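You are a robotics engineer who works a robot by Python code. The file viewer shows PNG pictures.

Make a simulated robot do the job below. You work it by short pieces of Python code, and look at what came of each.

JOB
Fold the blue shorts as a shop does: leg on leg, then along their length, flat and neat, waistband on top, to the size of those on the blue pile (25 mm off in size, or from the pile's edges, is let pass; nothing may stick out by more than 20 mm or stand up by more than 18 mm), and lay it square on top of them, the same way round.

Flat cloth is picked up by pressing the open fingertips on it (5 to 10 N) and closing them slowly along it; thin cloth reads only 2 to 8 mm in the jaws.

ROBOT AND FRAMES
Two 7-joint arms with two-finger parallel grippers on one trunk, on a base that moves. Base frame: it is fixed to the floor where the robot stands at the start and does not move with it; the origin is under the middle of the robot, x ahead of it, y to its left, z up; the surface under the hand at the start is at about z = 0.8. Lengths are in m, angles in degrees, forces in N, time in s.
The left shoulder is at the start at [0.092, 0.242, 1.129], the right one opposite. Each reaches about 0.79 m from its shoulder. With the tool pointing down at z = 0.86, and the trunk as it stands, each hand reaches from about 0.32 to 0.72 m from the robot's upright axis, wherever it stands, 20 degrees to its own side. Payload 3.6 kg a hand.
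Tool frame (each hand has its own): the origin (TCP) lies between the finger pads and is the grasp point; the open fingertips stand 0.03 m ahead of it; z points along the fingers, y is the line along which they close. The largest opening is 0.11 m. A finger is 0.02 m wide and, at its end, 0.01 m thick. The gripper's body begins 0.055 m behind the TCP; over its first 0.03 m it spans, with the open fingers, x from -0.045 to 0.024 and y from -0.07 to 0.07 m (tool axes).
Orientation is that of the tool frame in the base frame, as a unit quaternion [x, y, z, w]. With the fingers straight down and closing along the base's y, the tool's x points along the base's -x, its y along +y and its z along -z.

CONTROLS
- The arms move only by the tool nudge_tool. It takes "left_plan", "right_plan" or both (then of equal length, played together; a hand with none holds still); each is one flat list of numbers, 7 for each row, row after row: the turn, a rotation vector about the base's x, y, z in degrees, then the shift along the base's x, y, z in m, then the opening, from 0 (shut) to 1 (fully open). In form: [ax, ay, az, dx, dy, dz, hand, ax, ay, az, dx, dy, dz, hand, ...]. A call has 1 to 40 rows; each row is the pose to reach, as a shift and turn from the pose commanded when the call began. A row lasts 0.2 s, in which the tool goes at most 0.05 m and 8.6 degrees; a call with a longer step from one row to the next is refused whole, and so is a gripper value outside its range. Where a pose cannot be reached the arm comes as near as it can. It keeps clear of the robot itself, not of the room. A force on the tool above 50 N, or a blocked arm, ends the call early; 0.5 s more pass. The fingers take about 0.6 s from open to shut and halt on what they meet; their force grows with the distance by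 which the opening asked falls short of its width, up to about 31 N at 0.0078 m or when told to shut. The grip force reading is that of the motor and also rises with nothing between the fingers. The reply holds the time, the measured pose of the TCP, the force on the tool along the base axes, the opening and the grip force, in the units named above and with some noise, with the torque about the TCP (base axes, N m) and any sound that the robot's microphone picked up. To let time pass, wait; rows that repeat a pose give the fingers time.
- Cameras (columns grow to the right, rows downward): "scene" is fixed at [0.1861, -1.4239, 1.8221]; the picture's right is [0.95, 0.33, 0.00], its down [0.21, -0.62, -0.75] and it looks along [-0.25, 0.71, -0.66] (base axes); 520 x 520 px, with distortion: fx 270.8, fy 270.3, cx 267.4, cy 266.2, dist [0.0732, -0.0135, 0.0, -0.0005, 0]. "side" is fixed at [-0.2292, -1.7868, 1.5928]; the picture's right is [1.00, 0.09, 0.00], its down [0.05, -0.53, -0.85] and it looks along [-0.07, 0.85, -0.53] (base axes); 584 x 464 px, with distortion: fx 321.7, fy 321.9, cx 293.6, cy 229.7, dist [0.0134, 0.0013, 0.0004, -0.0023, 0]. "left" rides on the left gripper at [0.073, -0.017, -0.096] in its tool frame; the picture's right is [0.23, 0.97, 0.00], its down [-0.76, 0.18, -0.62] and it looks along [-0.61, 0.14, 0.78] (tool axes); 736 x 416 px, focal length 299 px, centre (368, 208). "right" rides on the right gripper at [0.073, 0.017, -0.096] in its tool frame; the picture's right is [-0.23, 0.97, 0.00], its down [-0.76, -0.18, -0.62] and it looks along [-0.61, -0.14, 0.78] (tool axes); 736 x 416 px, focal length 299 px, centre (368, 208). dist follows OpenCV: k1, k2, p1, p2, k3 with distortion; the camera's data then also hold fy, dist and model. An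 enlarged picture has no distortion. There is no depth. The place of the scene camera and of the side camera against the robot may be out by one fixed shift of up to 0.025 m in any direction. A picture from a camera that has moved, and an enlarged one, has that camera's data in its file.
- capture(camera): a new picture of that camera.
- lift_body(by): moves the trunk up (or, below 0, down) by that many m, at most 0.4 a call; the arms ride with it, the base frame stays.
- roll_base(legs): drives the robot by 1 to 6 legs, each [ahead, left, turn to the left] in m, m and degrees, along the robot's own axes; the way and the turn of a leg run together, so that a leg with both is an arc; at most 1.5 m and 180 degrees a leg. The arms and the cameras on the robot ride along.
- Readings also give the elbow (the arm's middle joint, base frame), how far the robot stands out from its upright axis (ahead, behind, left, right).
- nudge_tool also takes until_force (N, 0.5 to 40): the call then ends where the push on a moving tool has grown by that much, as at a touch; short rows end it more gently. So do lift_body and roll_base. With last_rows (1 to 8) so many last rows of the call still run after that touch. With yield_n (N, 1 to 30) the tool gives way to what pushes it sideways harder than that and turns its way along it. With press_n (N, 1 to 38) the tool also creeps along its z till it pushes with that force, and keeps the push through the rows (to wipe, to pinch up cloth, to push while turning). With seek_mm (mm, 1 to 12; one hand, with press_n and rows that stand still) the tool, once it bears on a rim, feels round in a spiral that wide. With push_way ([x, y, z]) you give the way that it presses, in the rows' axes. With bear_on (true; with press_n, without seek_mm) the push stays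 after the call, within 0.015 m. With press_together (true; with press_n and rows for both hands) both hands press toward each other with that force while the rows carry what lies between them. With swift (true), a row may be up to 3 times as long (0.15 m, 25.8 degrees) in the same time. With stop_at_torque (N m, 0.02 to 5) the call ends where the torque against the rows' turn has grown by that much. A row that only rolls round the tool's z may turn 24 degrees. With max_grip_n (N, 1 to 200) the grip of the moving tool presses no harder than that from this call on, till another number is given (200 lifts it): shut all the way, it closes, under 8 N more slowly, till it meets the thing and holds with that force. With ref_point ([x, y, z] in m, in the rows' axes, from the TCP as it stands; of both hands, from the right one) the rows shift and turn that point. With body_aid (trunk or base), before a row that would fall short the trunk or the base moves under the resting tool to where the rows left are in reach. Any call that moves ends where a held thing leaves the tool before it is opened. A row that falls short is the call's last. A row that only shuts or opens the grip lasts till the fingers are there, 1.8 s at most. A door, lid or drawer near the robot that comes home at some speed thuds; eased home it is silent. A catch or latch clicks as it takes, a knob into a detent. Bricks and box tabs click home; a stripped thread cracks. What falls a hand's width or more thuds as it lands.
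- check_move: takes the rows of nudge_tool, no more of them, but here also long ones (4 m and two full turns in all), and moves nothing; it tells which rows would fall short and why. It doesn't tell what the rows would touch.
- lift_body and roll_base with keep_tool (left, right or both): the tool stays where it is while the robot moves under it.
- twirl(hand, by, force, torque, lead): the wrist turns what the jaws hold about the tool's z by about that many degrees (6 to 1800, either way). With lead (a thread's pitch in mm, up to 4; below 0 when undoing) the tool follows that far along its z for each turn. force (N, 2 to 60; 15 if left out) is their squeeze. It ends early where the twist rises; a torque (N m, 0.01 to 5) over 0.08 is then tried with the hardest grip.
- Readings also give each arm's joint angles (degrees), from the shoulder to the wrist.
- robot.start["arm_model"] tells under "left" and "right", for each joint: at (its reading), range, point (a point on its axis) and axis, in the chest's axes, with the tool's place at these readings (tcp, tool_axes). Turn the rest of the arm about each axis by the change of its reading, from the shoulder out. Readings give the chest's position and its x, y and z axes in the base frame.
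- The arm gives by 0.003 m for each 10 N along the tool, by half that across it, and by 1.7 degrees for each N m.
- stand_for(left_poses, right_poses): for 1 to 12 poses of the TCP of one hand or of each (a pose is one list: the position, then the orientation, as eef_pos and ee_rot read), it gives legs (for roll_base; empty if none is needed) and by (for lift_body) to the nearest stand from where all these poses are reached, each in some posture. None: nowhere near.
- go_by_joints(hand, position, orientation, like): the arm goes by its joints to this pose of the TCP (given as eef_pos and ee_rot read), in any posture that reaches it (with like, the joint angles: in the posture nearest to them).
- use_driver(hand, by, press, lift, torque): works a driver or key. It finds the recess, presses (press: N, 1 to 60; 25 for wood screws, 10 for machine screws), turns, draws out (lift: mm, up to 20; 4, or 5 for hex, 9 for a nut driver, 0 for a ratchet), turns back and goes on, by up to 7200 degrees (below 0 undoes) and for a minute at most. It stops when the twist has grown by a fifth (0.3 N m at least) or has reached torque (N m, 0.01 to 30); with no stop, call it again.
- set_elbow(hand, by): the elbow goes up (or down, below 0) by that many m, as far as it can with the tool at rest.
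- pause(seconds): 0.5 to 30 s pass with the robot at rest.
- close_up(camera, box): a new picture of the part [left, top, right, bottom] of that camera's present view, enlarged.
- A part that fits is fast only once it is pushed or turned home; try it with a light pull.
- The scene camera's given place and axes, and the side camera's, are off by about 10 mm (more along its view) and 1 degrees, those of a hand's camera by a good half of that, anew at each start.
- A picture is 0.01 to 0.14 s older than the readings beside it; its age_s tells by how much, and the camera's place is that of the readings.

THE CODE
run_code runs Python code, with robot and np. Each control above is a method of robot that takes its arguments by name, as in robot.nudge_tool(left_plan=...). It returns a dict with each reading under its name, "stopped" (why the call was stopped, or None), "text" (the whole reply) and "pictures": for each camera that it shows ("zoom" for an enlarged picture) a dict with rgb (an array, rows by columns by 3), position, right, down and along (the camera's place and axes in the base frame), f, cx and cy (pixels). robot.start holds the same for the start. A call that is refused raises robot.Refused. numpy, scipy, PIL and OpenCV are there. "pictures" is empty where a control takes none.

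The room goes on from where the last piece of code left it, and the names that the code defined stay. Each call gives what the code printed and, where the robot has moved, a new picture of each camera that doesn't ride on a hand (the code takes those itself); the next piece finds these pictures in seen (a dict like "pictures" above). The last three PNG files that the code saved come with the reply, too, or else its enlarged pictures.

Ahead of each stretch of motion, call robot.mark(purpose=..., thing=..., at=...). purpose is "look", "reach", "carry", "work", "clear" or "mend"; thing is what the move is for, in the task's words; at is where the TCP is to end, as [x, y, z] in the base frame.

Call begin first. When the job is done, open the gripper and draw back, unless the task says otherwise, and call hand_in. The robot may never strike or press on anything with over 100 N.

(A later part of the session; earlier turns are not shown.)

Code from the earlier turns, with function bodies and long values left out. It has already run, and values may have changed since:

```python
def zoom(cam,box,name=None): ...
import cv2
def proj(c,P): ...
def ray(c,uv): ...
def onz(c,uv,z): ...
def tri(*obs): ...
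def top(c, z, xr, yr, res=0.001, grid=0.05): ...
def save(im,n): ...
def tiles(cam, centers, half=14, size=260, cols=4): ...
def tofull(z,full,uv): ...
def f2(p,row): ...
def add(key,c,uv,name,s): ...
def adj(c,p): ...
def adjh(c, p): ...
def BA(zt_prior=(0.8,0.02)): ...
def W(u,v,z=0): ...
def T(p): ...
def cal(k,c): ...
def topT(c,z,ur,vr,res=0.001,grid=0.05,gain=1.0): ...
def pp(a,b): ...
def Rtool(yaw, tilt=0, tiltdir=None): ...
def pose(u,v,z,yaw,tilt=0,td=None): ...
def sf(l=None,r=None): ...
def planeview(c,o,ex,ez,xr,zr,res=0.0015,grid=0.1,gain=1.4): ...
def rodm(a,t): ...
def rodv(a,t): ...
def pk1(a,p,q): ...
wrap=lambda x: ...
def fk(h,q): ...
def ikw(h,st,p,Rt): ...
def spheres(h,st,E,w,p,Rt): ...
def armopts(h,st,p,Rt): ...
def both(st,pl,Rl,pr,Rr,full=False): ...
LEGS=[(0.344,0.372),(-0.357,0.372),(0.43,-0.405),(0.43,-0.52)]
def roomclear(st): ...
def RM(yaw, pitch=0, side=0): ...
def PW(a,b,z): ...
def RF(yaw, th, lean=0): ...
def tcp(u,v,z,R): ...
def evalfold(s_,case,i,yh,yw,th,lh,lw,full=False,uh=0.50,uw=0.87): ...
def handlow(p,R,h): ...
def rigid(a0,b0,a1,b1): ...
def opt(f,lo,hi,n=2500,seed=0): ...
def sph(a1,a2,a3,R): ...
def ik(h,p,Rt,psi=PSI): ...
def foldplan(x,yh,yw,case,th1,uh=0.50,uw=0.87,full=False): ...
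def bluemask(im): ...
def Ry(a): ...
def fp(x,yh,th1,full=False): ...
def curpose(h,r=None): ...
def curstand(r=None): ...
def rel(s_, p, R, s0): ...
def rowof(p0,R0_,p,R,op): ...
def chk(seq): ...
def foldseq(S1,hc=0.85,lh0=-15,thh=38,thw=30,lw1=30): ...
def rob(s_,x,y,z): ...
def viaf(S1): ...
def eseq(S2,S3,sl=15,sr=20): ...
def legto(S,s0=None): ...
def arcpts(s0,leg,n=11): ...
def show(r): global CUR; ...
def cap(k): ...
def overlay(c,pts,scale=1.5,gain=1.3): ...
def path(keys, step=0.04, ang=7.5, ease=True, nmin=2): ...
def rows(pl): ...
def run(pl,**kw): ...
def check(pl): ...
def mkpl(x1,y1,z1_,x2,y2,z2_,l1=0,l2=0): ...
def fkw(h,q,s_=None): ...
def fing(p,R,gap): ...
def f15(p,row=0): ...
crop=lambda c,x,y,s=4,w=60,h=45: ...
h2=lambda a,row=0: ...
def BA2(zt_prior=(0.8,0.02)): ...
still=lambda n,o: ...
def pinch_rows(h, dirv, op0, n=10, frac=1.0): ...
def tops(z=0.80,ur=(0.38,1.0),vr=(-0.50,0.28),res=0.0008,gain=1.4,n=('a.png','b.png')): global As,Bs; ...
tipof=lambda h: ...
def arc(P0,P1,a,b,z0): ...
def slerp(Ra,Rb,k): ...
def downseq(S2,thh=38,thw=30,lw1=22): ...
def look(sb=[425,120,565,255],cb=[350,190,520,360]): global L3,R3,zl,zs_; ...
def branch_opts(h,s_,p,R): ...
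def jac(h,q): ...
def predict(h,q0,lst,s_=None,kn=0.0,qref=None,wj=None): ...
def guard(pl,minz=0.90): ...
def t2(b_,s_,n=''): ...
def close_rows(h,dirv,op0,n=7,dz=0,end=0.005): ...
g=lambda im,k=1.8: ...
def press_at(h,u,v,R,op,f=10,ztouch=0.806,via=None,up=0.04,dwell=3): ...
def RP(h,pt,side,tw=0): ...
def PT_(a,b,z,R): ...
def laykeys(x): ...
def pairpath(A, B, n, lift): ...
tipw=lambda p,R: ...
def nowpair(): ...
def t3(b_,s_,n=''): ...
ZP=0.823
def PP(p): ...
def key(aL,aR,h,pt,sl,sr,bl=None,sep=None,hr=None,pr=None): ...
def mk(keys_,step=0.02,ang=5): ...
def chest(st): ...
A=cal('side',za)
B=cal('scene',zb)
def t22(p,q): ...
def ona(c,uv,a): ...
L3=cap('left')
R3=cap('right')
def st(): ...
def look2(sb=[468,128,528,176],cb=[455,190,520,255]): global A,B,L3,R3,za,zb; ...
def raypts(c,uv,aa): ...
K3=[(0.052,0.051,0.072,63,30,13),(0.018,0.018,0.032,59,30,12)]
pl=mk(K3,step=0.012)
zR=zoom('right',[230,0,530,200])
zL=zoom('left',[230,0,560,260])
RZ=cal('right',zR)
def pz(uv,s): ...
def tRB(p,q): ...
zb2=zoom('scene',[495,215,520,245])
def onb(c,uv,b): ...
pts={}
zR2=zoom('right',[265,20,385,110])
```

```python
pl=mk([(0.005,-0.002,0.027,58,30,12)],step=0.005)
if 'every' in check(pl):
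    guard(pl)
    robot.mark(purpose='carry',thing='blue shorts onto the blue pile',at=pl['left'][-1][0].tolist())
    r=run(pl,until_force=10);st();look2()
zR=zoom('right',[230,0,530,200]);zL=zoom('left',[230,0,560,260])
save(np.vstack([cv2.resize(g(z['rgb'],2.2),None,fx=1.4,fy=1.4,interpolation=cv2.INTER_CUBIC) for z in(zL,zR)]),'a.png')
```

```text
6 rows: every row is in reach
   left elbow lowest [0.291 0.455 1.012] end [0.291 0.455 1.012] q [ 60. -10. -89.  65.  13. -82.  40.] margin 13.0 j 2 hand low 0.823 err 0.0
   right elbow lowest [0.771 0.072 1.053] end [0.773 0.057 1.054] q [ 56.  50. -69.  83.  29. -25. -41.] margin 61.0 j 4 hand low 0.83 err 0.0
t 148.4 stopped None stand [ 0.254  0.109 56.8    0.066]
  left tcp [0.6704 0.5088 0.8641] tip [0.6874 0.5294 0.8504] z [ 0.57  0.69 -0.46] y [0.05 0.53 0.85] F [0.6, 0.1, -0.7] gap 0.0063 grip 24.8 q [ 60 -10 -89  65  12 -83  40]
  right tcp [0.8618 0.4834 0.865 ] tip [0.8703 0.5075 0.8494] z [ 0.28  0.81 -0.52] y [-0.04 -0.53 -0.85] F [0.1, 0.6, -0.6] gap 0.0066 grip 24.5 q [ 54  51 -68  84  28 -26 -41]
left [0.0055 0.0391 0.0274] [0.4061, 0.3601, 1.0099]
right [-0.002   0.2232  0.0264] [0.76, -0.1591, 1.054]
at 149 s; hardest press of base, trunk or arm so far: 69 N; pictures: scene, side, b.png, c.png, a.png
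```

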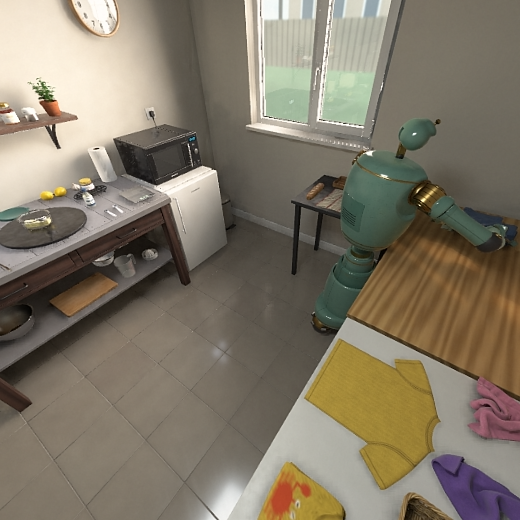

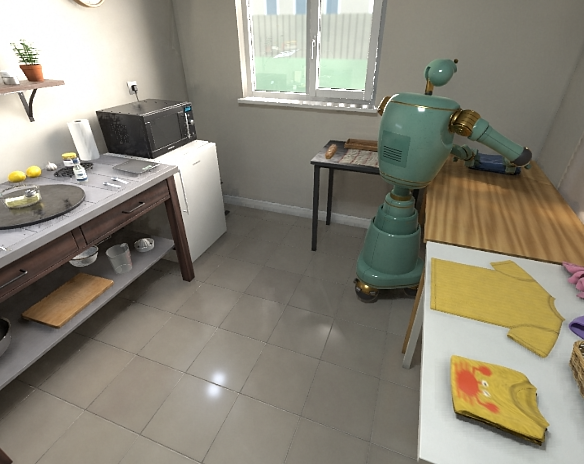

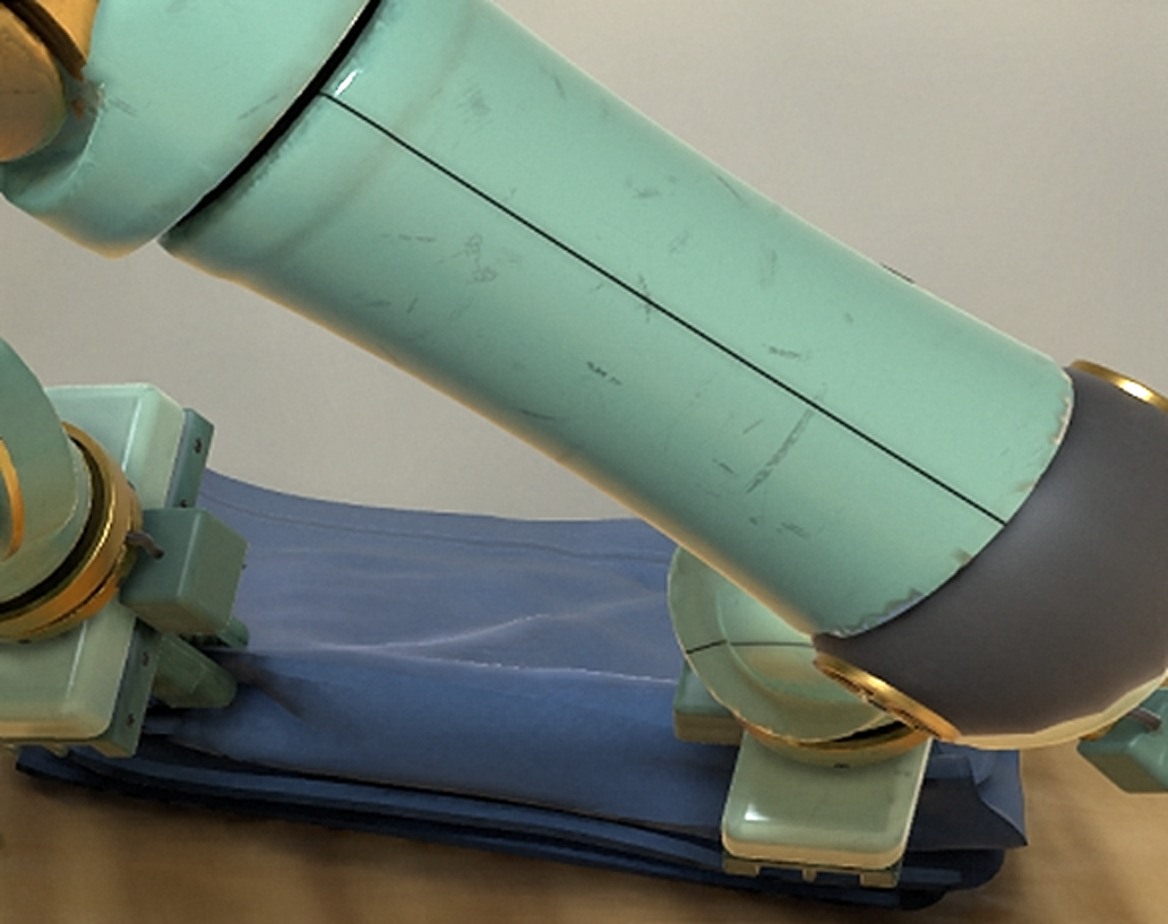

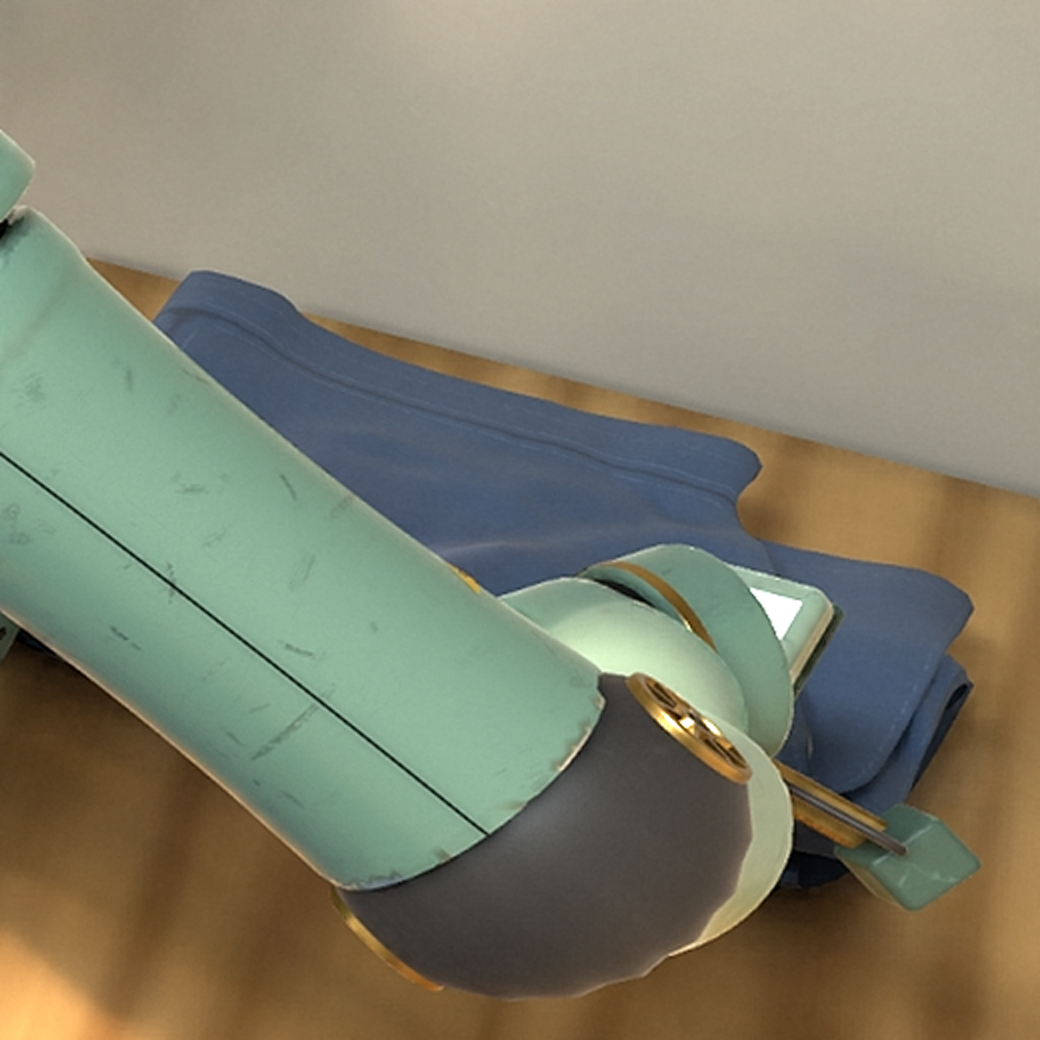

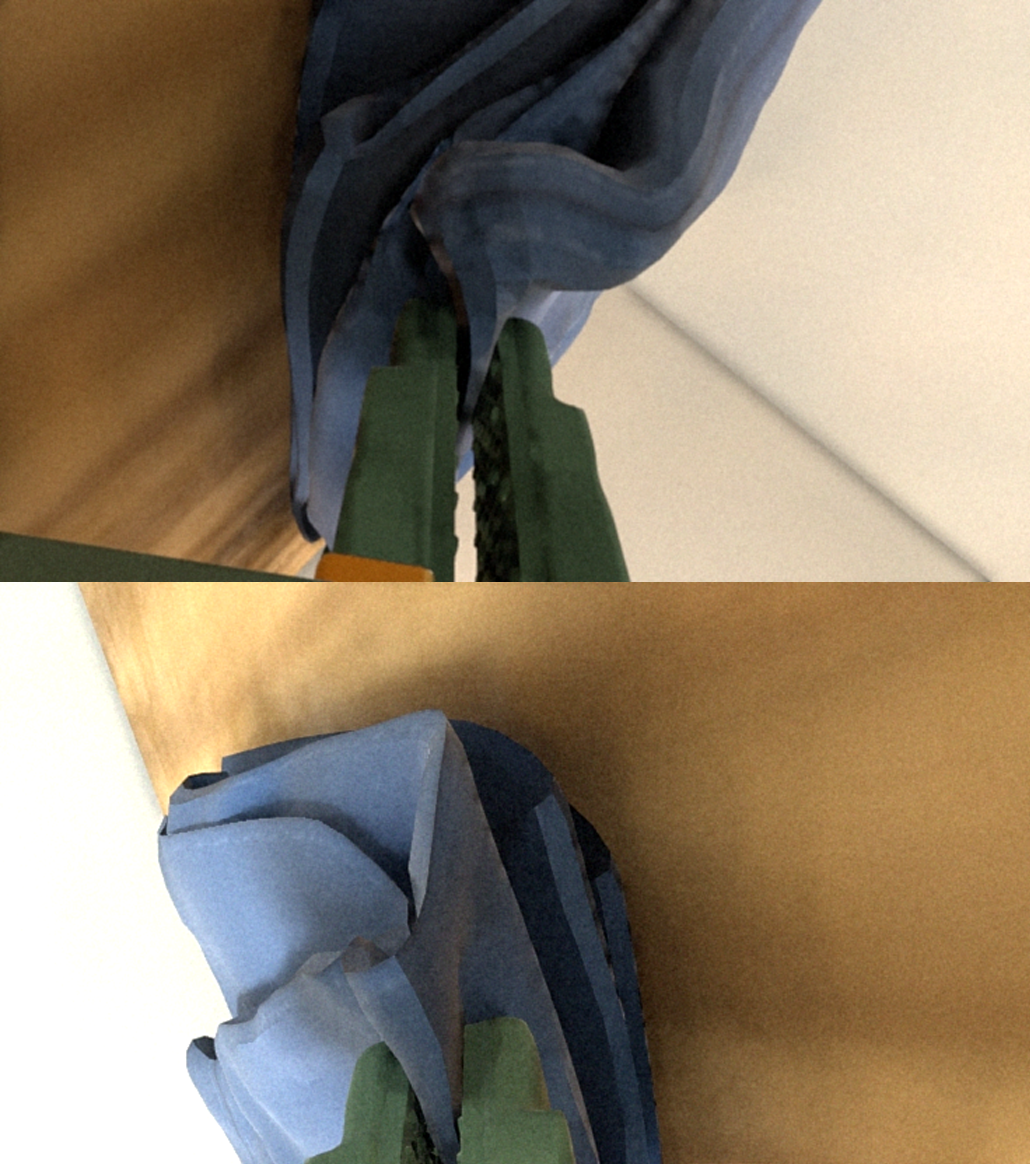

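```python
for n,uv in dict(wc=(195,270),wc2=(280,292),wc3=(310,322),wm=(450,375),wo=(720,436),wo2=(761,466),hump=(930,572),upc=(973,607),arch=(957,668)).items():
    print(n,[ona(B,uv,a).tolist() for a in((0.255,0.27,0.285) if n[0]=='w' else (0.12,0.15,0.18,0.21))])
zR2=zoom('right',[265,40,405,150]);RZ=cal('right',zR2)
p2=PW(0.183,0.301,ZP-0.006)
save(overlay(RZ,{'hem2':p2},scale=1.6,gain=2.0),'a.png')
zb2=zoom('scene',[490,215,520,245]);B2=cal('scene',zb2);save(overlay(B2,{'hem2':p2},scale=2,gain=2.2),'b.png')
print(PP(RZ['position']))
```

```text
wc [[0.255, 0.003, 0.033], [0.27, 0.002, 0.026], [0.285, 0.002, 0.019]]
wc2 [[0.255, 0.034, 0.034], [0.27, 0.034, 0.027], [0.285, 0.033, 0.02]]
wc3 [[0.255, 0.049, 0.025], [0.27, 0.048, 0.018], [0.285, 0.048, 0.011]]
wm [[0.255, 0.102, 0.02], [0.27, 0.102, 0.013], [0.285, 0.102, 0.006]]
wo [[0.255, 0.193, 0.027], [0.27, 0.194, 0.02], [0.285, 0.195, 0.013]]
wo2 [[0.255, 0.21, 0.02], [0.27, 0.211, 0.013], [0.285, 0.212, 0.006]]
hump [[0.12, 0.264, 0.062], [0.15, 0.267, 0.048], [0.18, 0.27, 0.034], [0.21, 0.273, 0.019]]
upc [[0.12, 0.281, 0.054], [0.15, 0.284, 0.04], [0.18, 0.287, 0.025], [0.21, 0.29, 0.011]]
arch [[0.12, 0.288, 0.03], [0.15, 0.291, 0.015], [0.18, 0.294, 0.0], [0.21, 0.297, -0.014]]
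[-0.1283  0.2672  0.084 ]
at 149 s; hardest press of base, trunk or arm so far: 69 N; pictures: a.png, b.png
```

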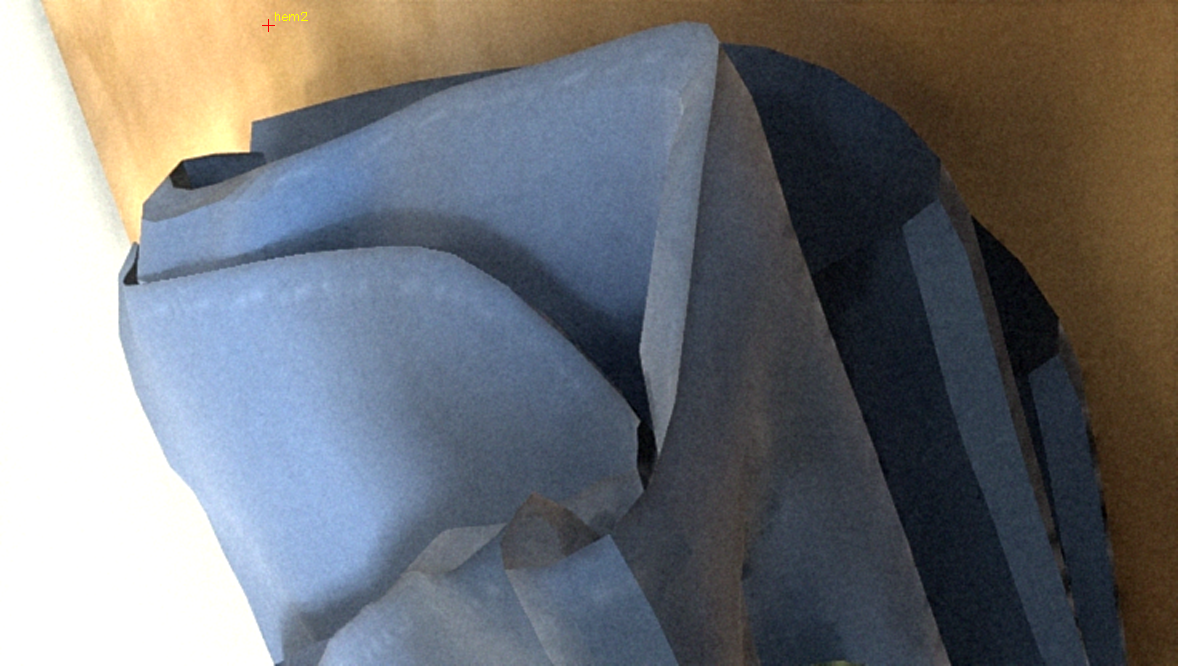

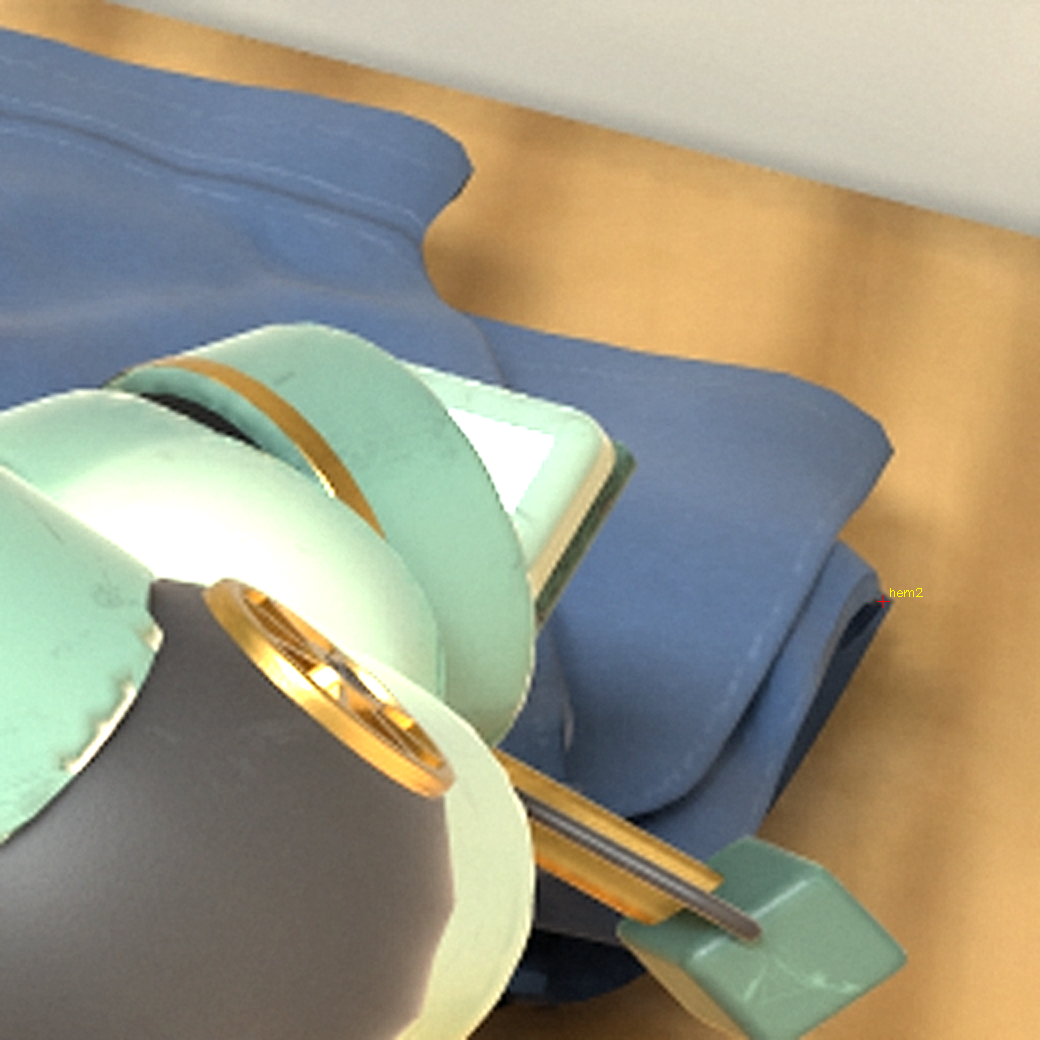

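```python
LZ=cal('left',zL);print(PP(LZ['position']))
for n,uv in dict(kink=(415,205),corner=(455,143),inbend=(625,170),outbend=(660,260),top=(800,20),tipU=(515,320),tipL=(425,302),pilecorner=(330,120),botleg=(440,160)).items():
    print(n,[onb(LZ,pz(uv,1.4),b).tolist() for b in(-0.01,0.0,0.015,0.039)])
L3=cap('left');save(overlay(cal('left',L3),{f'{a},{h}':PW(a,0,ZP+h) for a in(0,0.03,0.06,0.1,0.15) for h in(0,0.02,0.04)},scale=1.6,gain=2.2),'a.png')
for sr in(0,-8,-15):
  for pt in(70,62):
    pl=mk([(0.05,0.047,0.072,62,28,8),(0.097,0.095,0.125,66,26,sr*0.5),(0.14,0.138,0.167,pt,24,sr),(0.172,0.172,0.197,pt,24,sr,dict(sep=0.181))],step=0.02);print(sr,pt);check(pl)
```

```text
[-0.0657 -0.0834  0.0542]
kink [[-0.009, -0.01, 0.02], [-0.001, 0.0, 0.016], [0.011, 0.015, 0.009], [0.03, 0.039, -0.002]]
corner [[0.005, -0.01, 0.017], [0.014, 0.0, 0.012], [0.028, 0.015, 0.004], [0.051, 0.039, -0.008]]
inbend [[0.021, -0.01, 0.038], [0.033, 0.0, 0.036], [0.051, 0.015, 0.032], [0.079, 0.039, 0.027]]
outbend [[0.011, -0.01, 0.051], [0.022, 0.0, 0.05], [0.037, 0.015, 0.05], [0.062, 0.039, 0.049]]
top [[0.079, -0.01, 0.041], [0.099, 0.0, 0.04], [0.129, 0.015, 0.037], [0.176, 0.039, 0.033]]
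tipU [[-0.013, -0.01, 0.041], [-0.006, 0.0, 0.04], [0.005, 0.015, 0.037], [0.022, 0.039, 0.033]]
tipL [[-0.02, -0.01, 0.031], [-0.013, 0.0, 0.028], [-0.004, 0.015, 0.023], [0.011, 0.039, 0.016]]
pilecorner [[-0.006, -0.01, 0.003], [0.002, 0.0, -0.004], [0.014, 0.015, -0.015], [0.033, 0.039, -0.032]]
botleg [[0.0, -0.01, 0.018], [0.009, 0.0, 0.013], [0.023, 0.015, 0.005], [0.044, 0.039, -0.007]]
0 70
13 rows: every row is in reach
0 62
14 rows: every row is in reach
-8 70
13 rows: every row is in reach
-8 62
14 rows: every row is in reach
-15 70
13 rows: right hand would fall short: row 11, 12, 13 (row 11: the arm is stretched; short by 0.009 m and 0.0 degrees; the last pose is in reach with the trunk moved by -0.15 m; with body_aid the robot looks for a place from which the rows are in reach)
-15 62
14 rows: right hand would fall short: row 12, 13, 14 (row 12: the arm is stretched; short by 0.019 m and 0.0 degrees; the last pose is in reach with the trunk moved by -0.05 m; with body_aid the robot looks for a place from which the rows are in reach)
at 149 s; hardest press of base, trunk or arm so far: 69 N; pictures: scene, side, a.png
```

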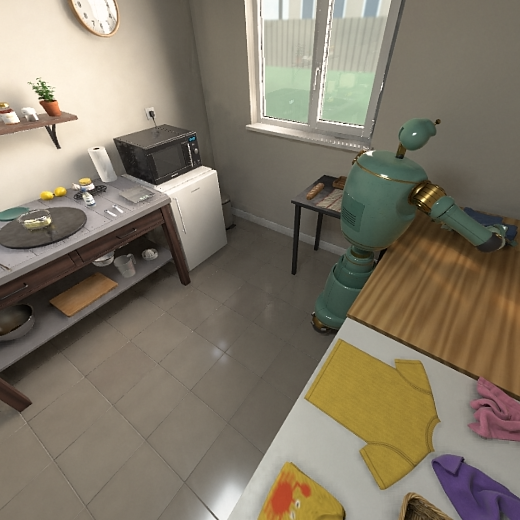

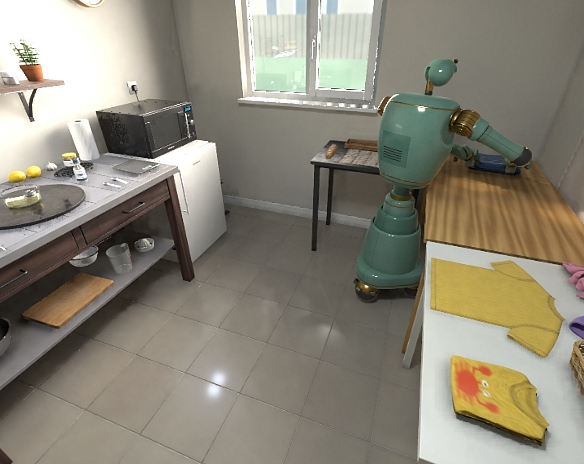

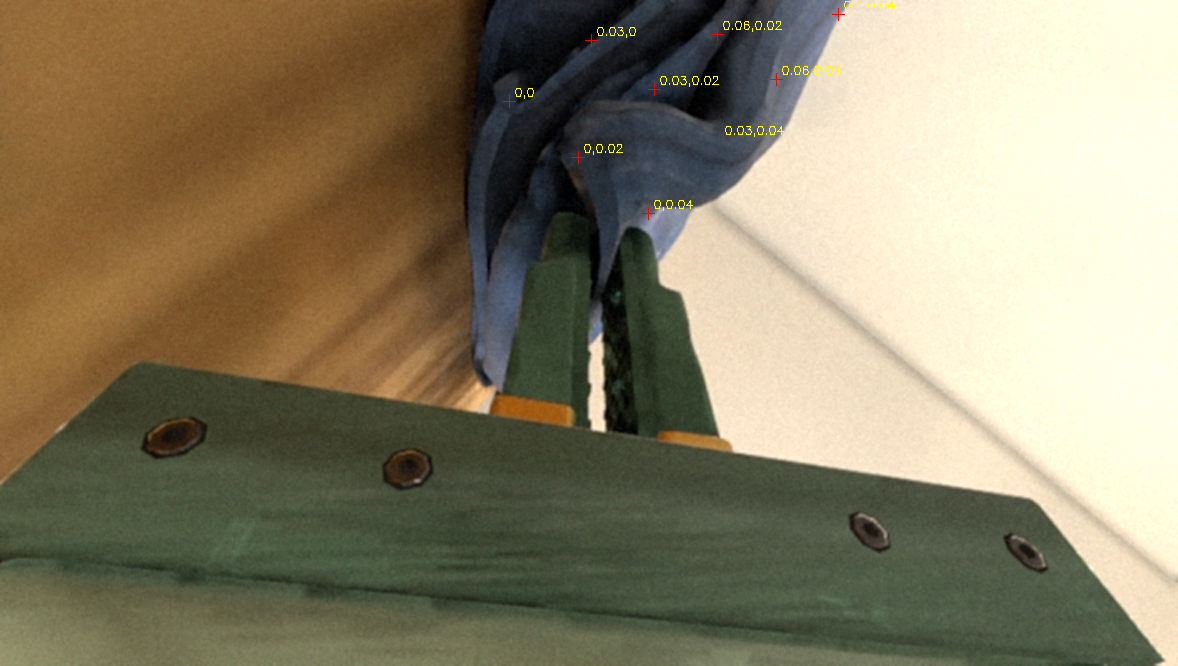

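```python
pl=mk([(0.045,0.042,0.074,62,28,7),(0.095,0.093,0.127,66,26,-3,dict(sep=0.182)),(0.138,0.136,0.168,70,24,-8,dict(sep=0.181)),(0.172,0.172,0.199,70,24,-8,dict(sep=0.181))],step=0.016)
if 'every' in check(pl):
    guard(pl)
    robot.mark(purpose='mend',thing='blue shorts: hem corner tucked under',at=pl['right'][-1][0].tolist())
    r=run(pl);st();look2()
```

```text
16 rows: every row is in reach
   left elbow lowest [0.291 0.458 1.014] end [0.306 0.51  1.108] q [ 81.  -7. -82.  55.  21. -77.  23.] margin 13.0 j 2 hand low 0.83 err 0.0
   right elbow lowest [0.775 0.062 1.058] end [0.713 0.258 1.162] q [  96.   14. -147.   19.   35.   44.  -13.] margin 0.0 j 3 hand low 0.836 err 0.0033
t 153.0 stopped None stand [ 0.254  0.109 56.8    0.065]
  left tcp [0.6861 0.6705 1.0316] tip [0.7004 0.6951 1.0221] z [ 0.48  0.82 -0.32] y [0.03 0.35 0.94] F [0.9, -0.4, -2.0] gap 0.0063 grip 24.6 q [ 80  -7 -80  57  21 -78  23]
  right tcp [0.8827 0.6534 1.0318] tip [0.8808 0.6816 1.0217] z [-0.06  0.94 -0.34] y [-0.03 -0.34 -0.94] F [0.7, -0.2, -2.8] gap 0.0066 grip 23.8 q [  97   19 -132   27   20   38  -11]
left [0.1717 0.039  0.1991] [0.435, 0.4091, 1.105]
right [0.1724 0.22   0.1987] [0.77, 0.0368, 1.171]
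at 153 s; hardest press of base, trunk or arm so far: 69 N; pictures: scene, side, a.png, b.png, c.png
```

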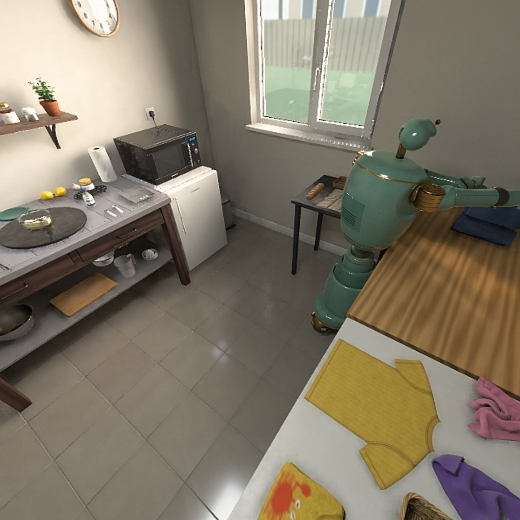

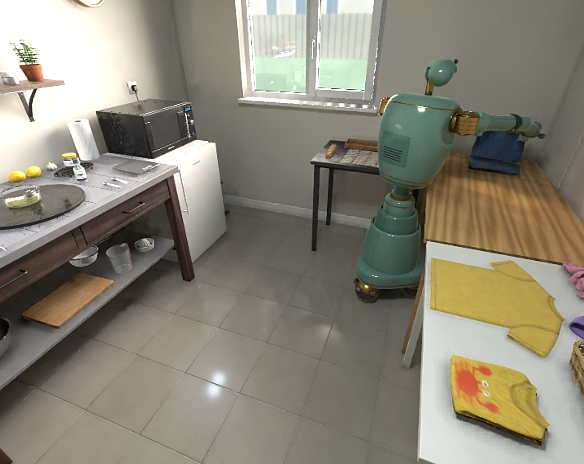

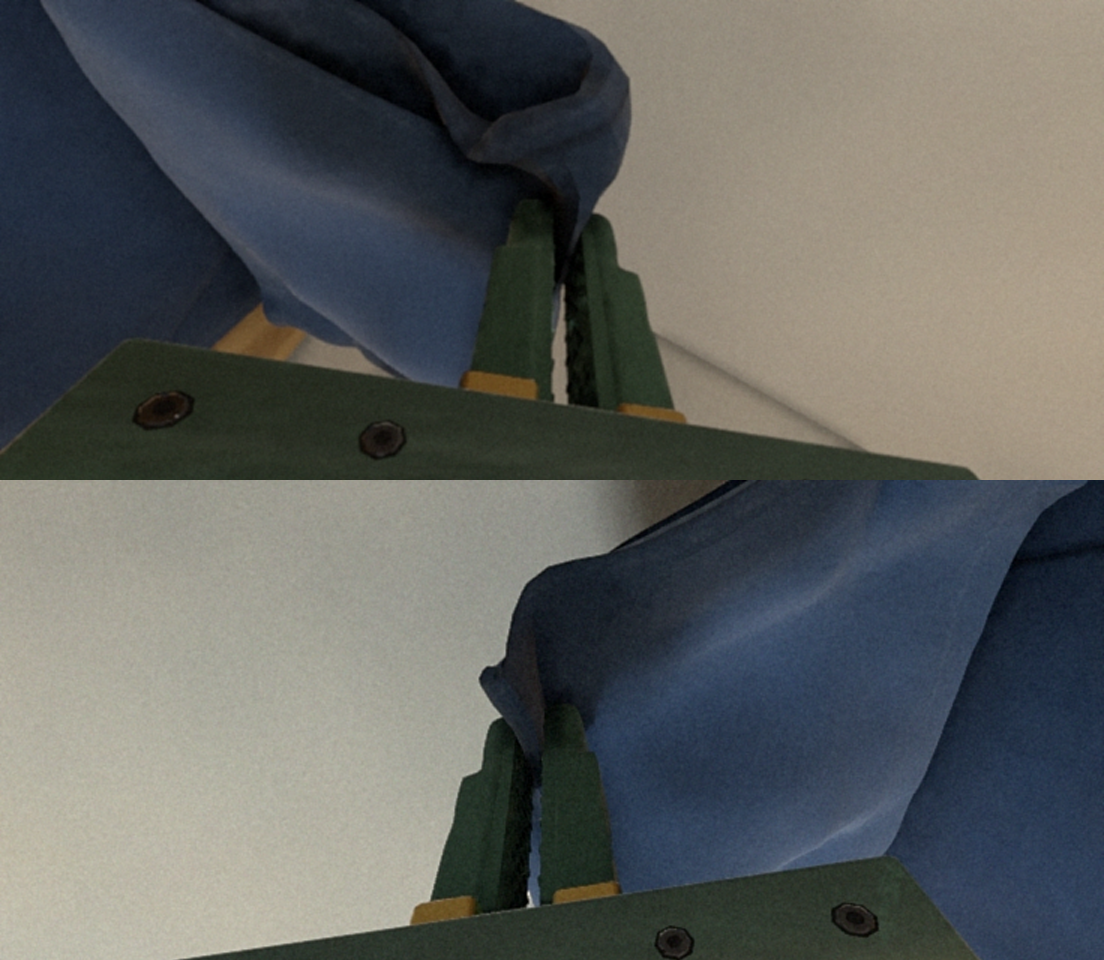

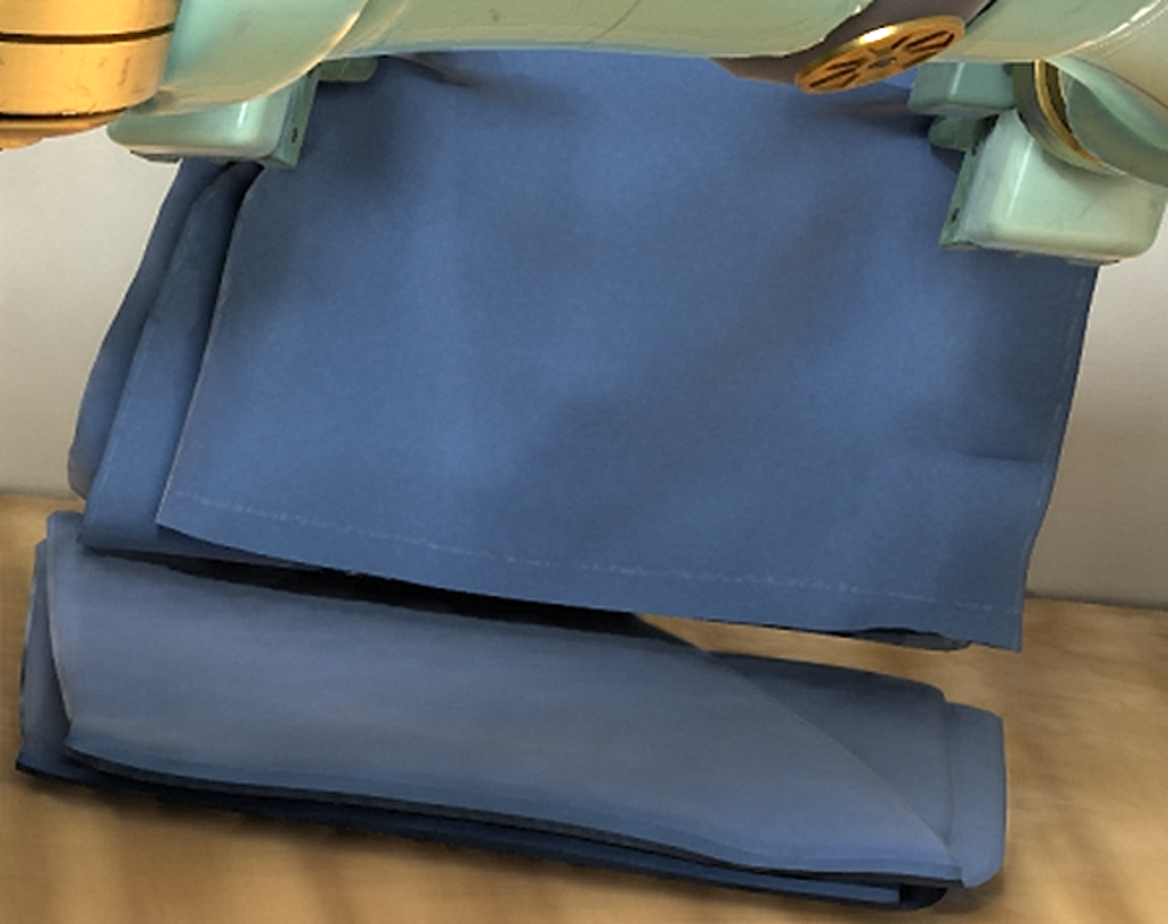

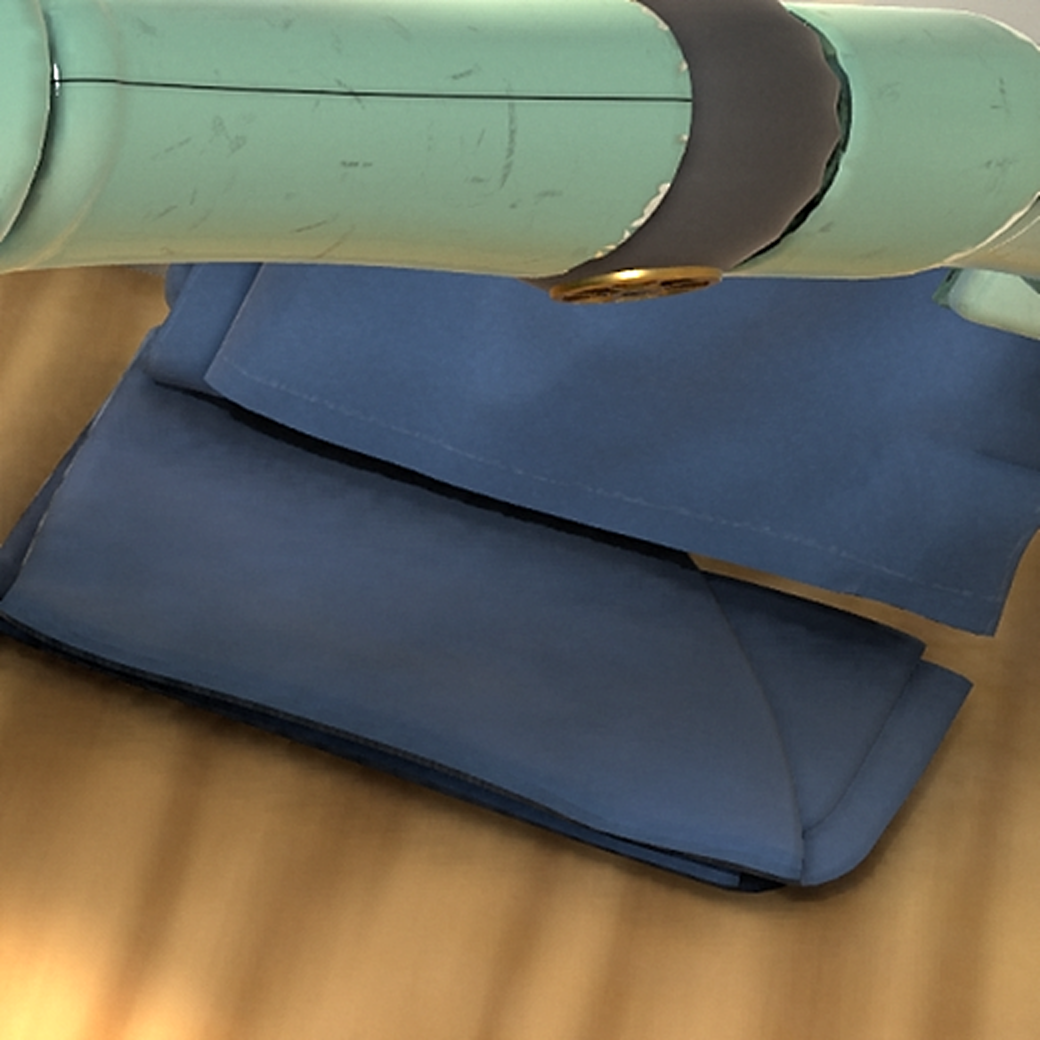

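```python
print('t_out',t22((1020,651),(994,635)))
print('t_in',t22((157,523),(205,377)))
print('l_in',t22((82,545),(148,375)))
print('t_mid notch',t22((915,628),(880,598)))
Lc=cal('left',L3);Rc=cal('right',R3)
hem=[(157,523),(300,561),(500,596),(700,618),(850,634),(940,632),(1020,651)]
pts={}
for i,uv in enumerate(hem):
    for a,p in zip((0.13,0.16,0.19),raypts(A,uv,(0.13,0.16,0.19))): pts[f'{i}:{int(a*100)}']=p
save(np.vstack([overlay(Lc,pts,gain=1.7)[:450],overlay(Rc,pts,gain=1.7)]),'a.png')
save(overlay(B,pts,scale=2,gain=1.7),'b.png')
```

```text
t_out (array([0.169, 0.297, 0.022]), array([0.0004, 0.0004]))
t_in (array([0.176, 0.026, 0.028]), array([0.0005, 0.0005]))
l_in (array([0.204, 0.007, 0.008]), array([0.0005, 0.0005]))
t_mid notch (array([0.15 , 0.26 , 0.032]), array([0.0017, 0.0017]))
at 153 s; hardest press of base, trunk or arm so far: 69 N; pictures: a.png, b.png
```

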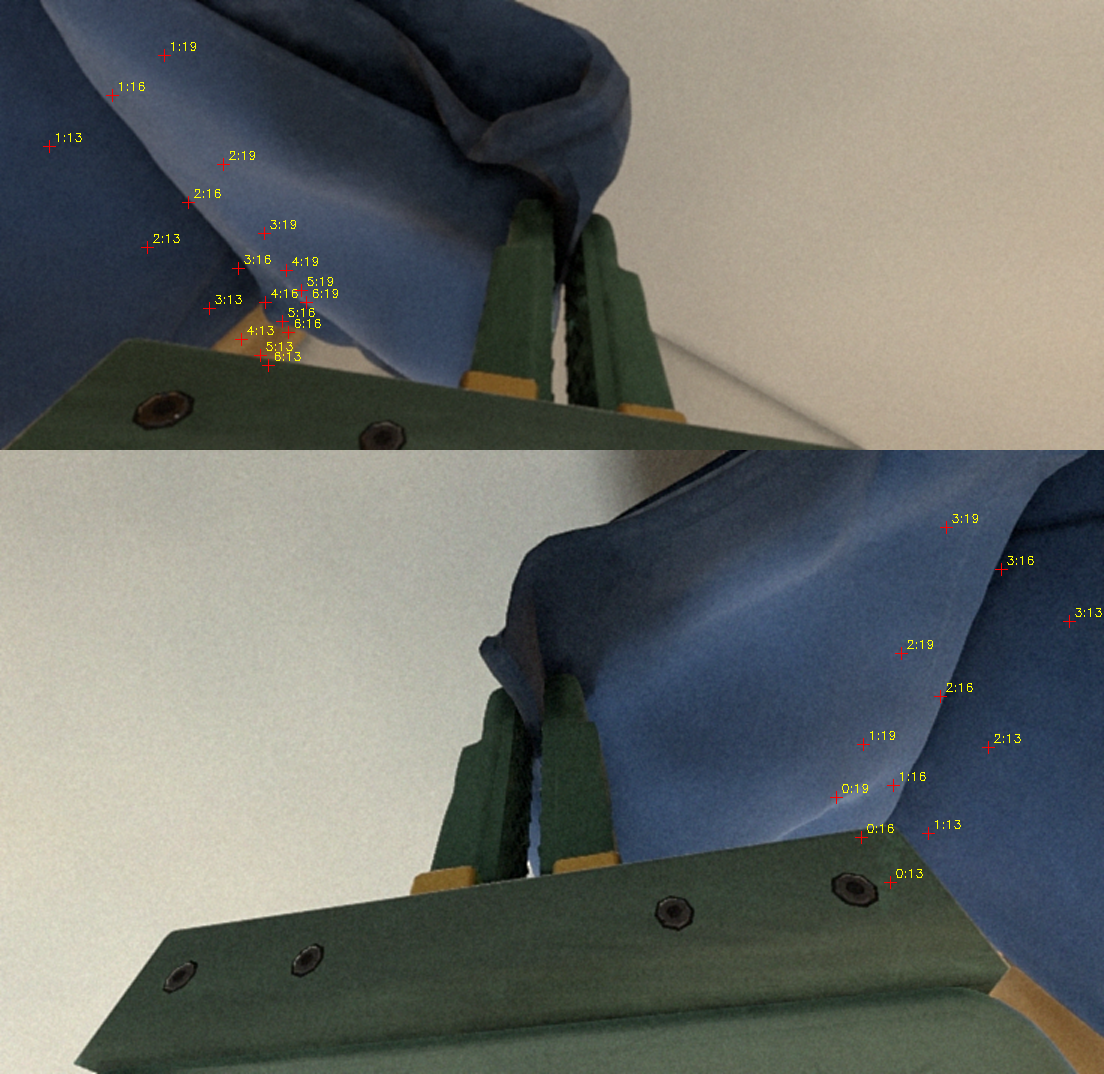

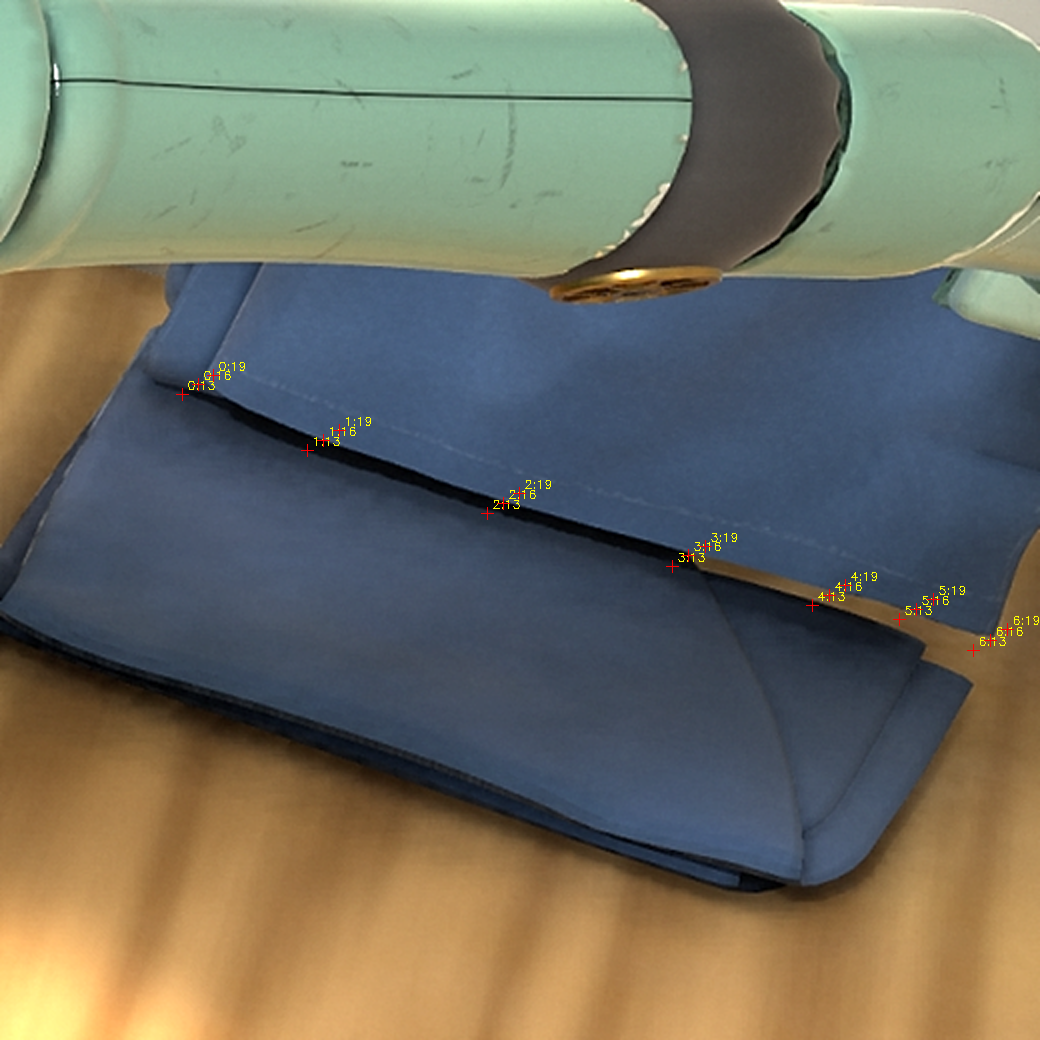

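```python
s0=curstand();print(s0,LEGS,roomclear(s0))
poses={'now':key(0.172,0.172,0.199,70,24,-8,sep=0.181),'old start':key(0.243,0.238,0.246,74,25,28),
 'start':key(0.262,0.258,0.25,76,28,28),'hem':key(0.18,0.18,0.18,70,24,-6,sep=0.181),'end':key(0.008,0.005,0.028,58,30,8),'out':key(-0.05,-0.055,0.06,58,30,8)}
for dh in(0,2,3,4,6,8):
    s=s0+np.array([0,0,dh,0]);o=[]
    for n,k in poses.items():
        sl=ikw('left',s,k[0],k[1])[4];sr=ikw('right',s,k[2],k[3])[4];b_=both(s,*k)
        o.append(f'{n}: {sl:+.3f} {sr:+.3f} ({b_:+.3f})')
    print(dh,round(roomclear(s),3),' | '.join(o))
```

```text
[ 0.2542  0.1094 56.8     0.0653] [(0.344, 0.372), (-0.357, 0.372), (0.43, -0.405), (0.43, -0.52)] 0.008108535654108018
0 0.008 now: +0.045 +0.002 (+0.002) | old start: +0.019 -0.002 (-0.002) | start: +0.014 -0.019 (-0.019) | hem: +0.037 -0.003 (-0.003) | end: +0.064 +0.104 (+0.033) | out: +0.088 +0.155 (+0.027)
2 0.008 now: +0.037 +0.010 (+0.010) | old start: +0.010 +0.007 (+0.007) | start: +0.005 -0.011 (-0.011) | hem: +0.029 +0.005 (+0.005) | end: +0.058 +0.110 (+0.026) | out: +0.082 +0.161 (+0.021)
3 0.008 now: +0.033 +0.013 (+0.013) | old start: +0.006 +0.011 (+0.006) | start: +0.001 -0.006 (-0.006) | hem: +0.025 +0.009 (+0.009) | end: +0.055 +0.113 (+0.023) | out: +0.079 +0.164 (+0.018)
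4 0.008 now: +0.029 +0.017 (+0.017) | old start: +0.002 +0.015 (+0.002) | start: -0.003 -0.002 (-0.003) | hem: +0.021 +0.013 (+0.013) | end: +0.051 +0.117 (+0.019) | out: +0.076 +0.167 (+0.015)
6 0.008 now: +0.021 +0.025 (+0.012) | old start: -0.007 +0.023 (-0.011) | start: -0.012 +0.006 (-0.012) | hem: +0.013 +0.020 (+0.007) | end: +0.045 +0.123 (+0.012) | out: +0.069 +0.173 (+0.009)
8 0.008 now: +0.013 +0.032 (-0.000) | old start: -0.015 +0.032 (-0.015) | start: -0.020 +0.015 (-0.020) | hem: +0.005 +0.027 (-0.008) | end: +0.038 +0.129 (+0.005) | out: +0.064 +0.178 (+0.004)
at 153 s; hardest press of base, trunk or arm so far: 69 N; pictures: none, as the robot has not moved
```

```python
robot.mark(purpose='mend',thing='blue shorts: lay them 2 cm further along the pile',at=curpose('right')[0].tolist())
r=robot.roll_base(legs=[[0,0,4.5]],keep_tool='both');show(r);st();print(r['text'][-300:])
for aL,aR,sl in[(0.262,0.258,32),(0.265,0.261,35),(0.26,0.256,30)]:
    pl=mk([(0.212,0.21,0.24,73,28,12,dict(sep=0.182)),(aL,aR,0.262,77,sl,28)],step=0.016);print(aL,aR,sl);check(pl)
guard(pl)
```

```text
t 154.5 stopped None stand [ 0.256  0.112 61.2    0.065]
  left tcp [0.687  0.6701 1.0317] tip [0.7014 0.6947 1.0222] z [ 0.48  0.82 -0.32] y [0.03 0.34 0.94] F [0.7, -0.7, -2.1] gap 0.0063 grip 24.9 q [ 81 -15 -82  47  19 -71  20]
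  right tcp [0.8833 0.6524 1.0322] tip [0.8814 0.6806 1.022 ] z [-0.06  0.94 -0.34] y [-0.03 -0.34 -0.94] F [0.7, 0.0, -2.7] gap 0.0066 grip 24.1 q [ 101   32 -128   43   22   30  -14]
left [0.1713 0.0401 0.1992] [0.4301, 0.3818, 1.1139]
right [0.1714 0.2207 0.199 ] [0.7961, 0.0159, 1.1921]
, up): [-0.311, 0.452]
robot x, y, heading: [0.2772, 0.0372, 45.2]
stands out: [0.81, 0.32, 0.31, 0.47]
chest position: [0.3129, 0.075, 1.1978]
chest axes: [[0.6956, 0.705, -0.1383], [-0.7118, 0.7024, 0.0003], [0.0973, 0.0982, 0.9904]]
hardest press of base, trunk or arm so far: 69 N
stops so far: 3
0.262 0.258 32
9 rows: every row is in reach
0.265 0.261 35
9 rows: every row is in reach
0.26 0.256 30
9 rows: every row is in reach
   left elbow lowest [0.307 0.489 1.116] end [0.321 0.484 1.156] q [ 90. -17. -86.  24.  15. -41.   9.] margin 6.0 j 2 hand low 0.986 err 0.0
   right elbow lowest [0.681 0.313 1.169] end [0.681 0.313 1.169] q [  94.   12. -102.   28.   24.  -24.   -5.] margin 21.0 j 3 hand low 0.99 err 0.0
at 155 s; hardest press of base, trunk or arm so far: 69 N; pictures: scene, side
```

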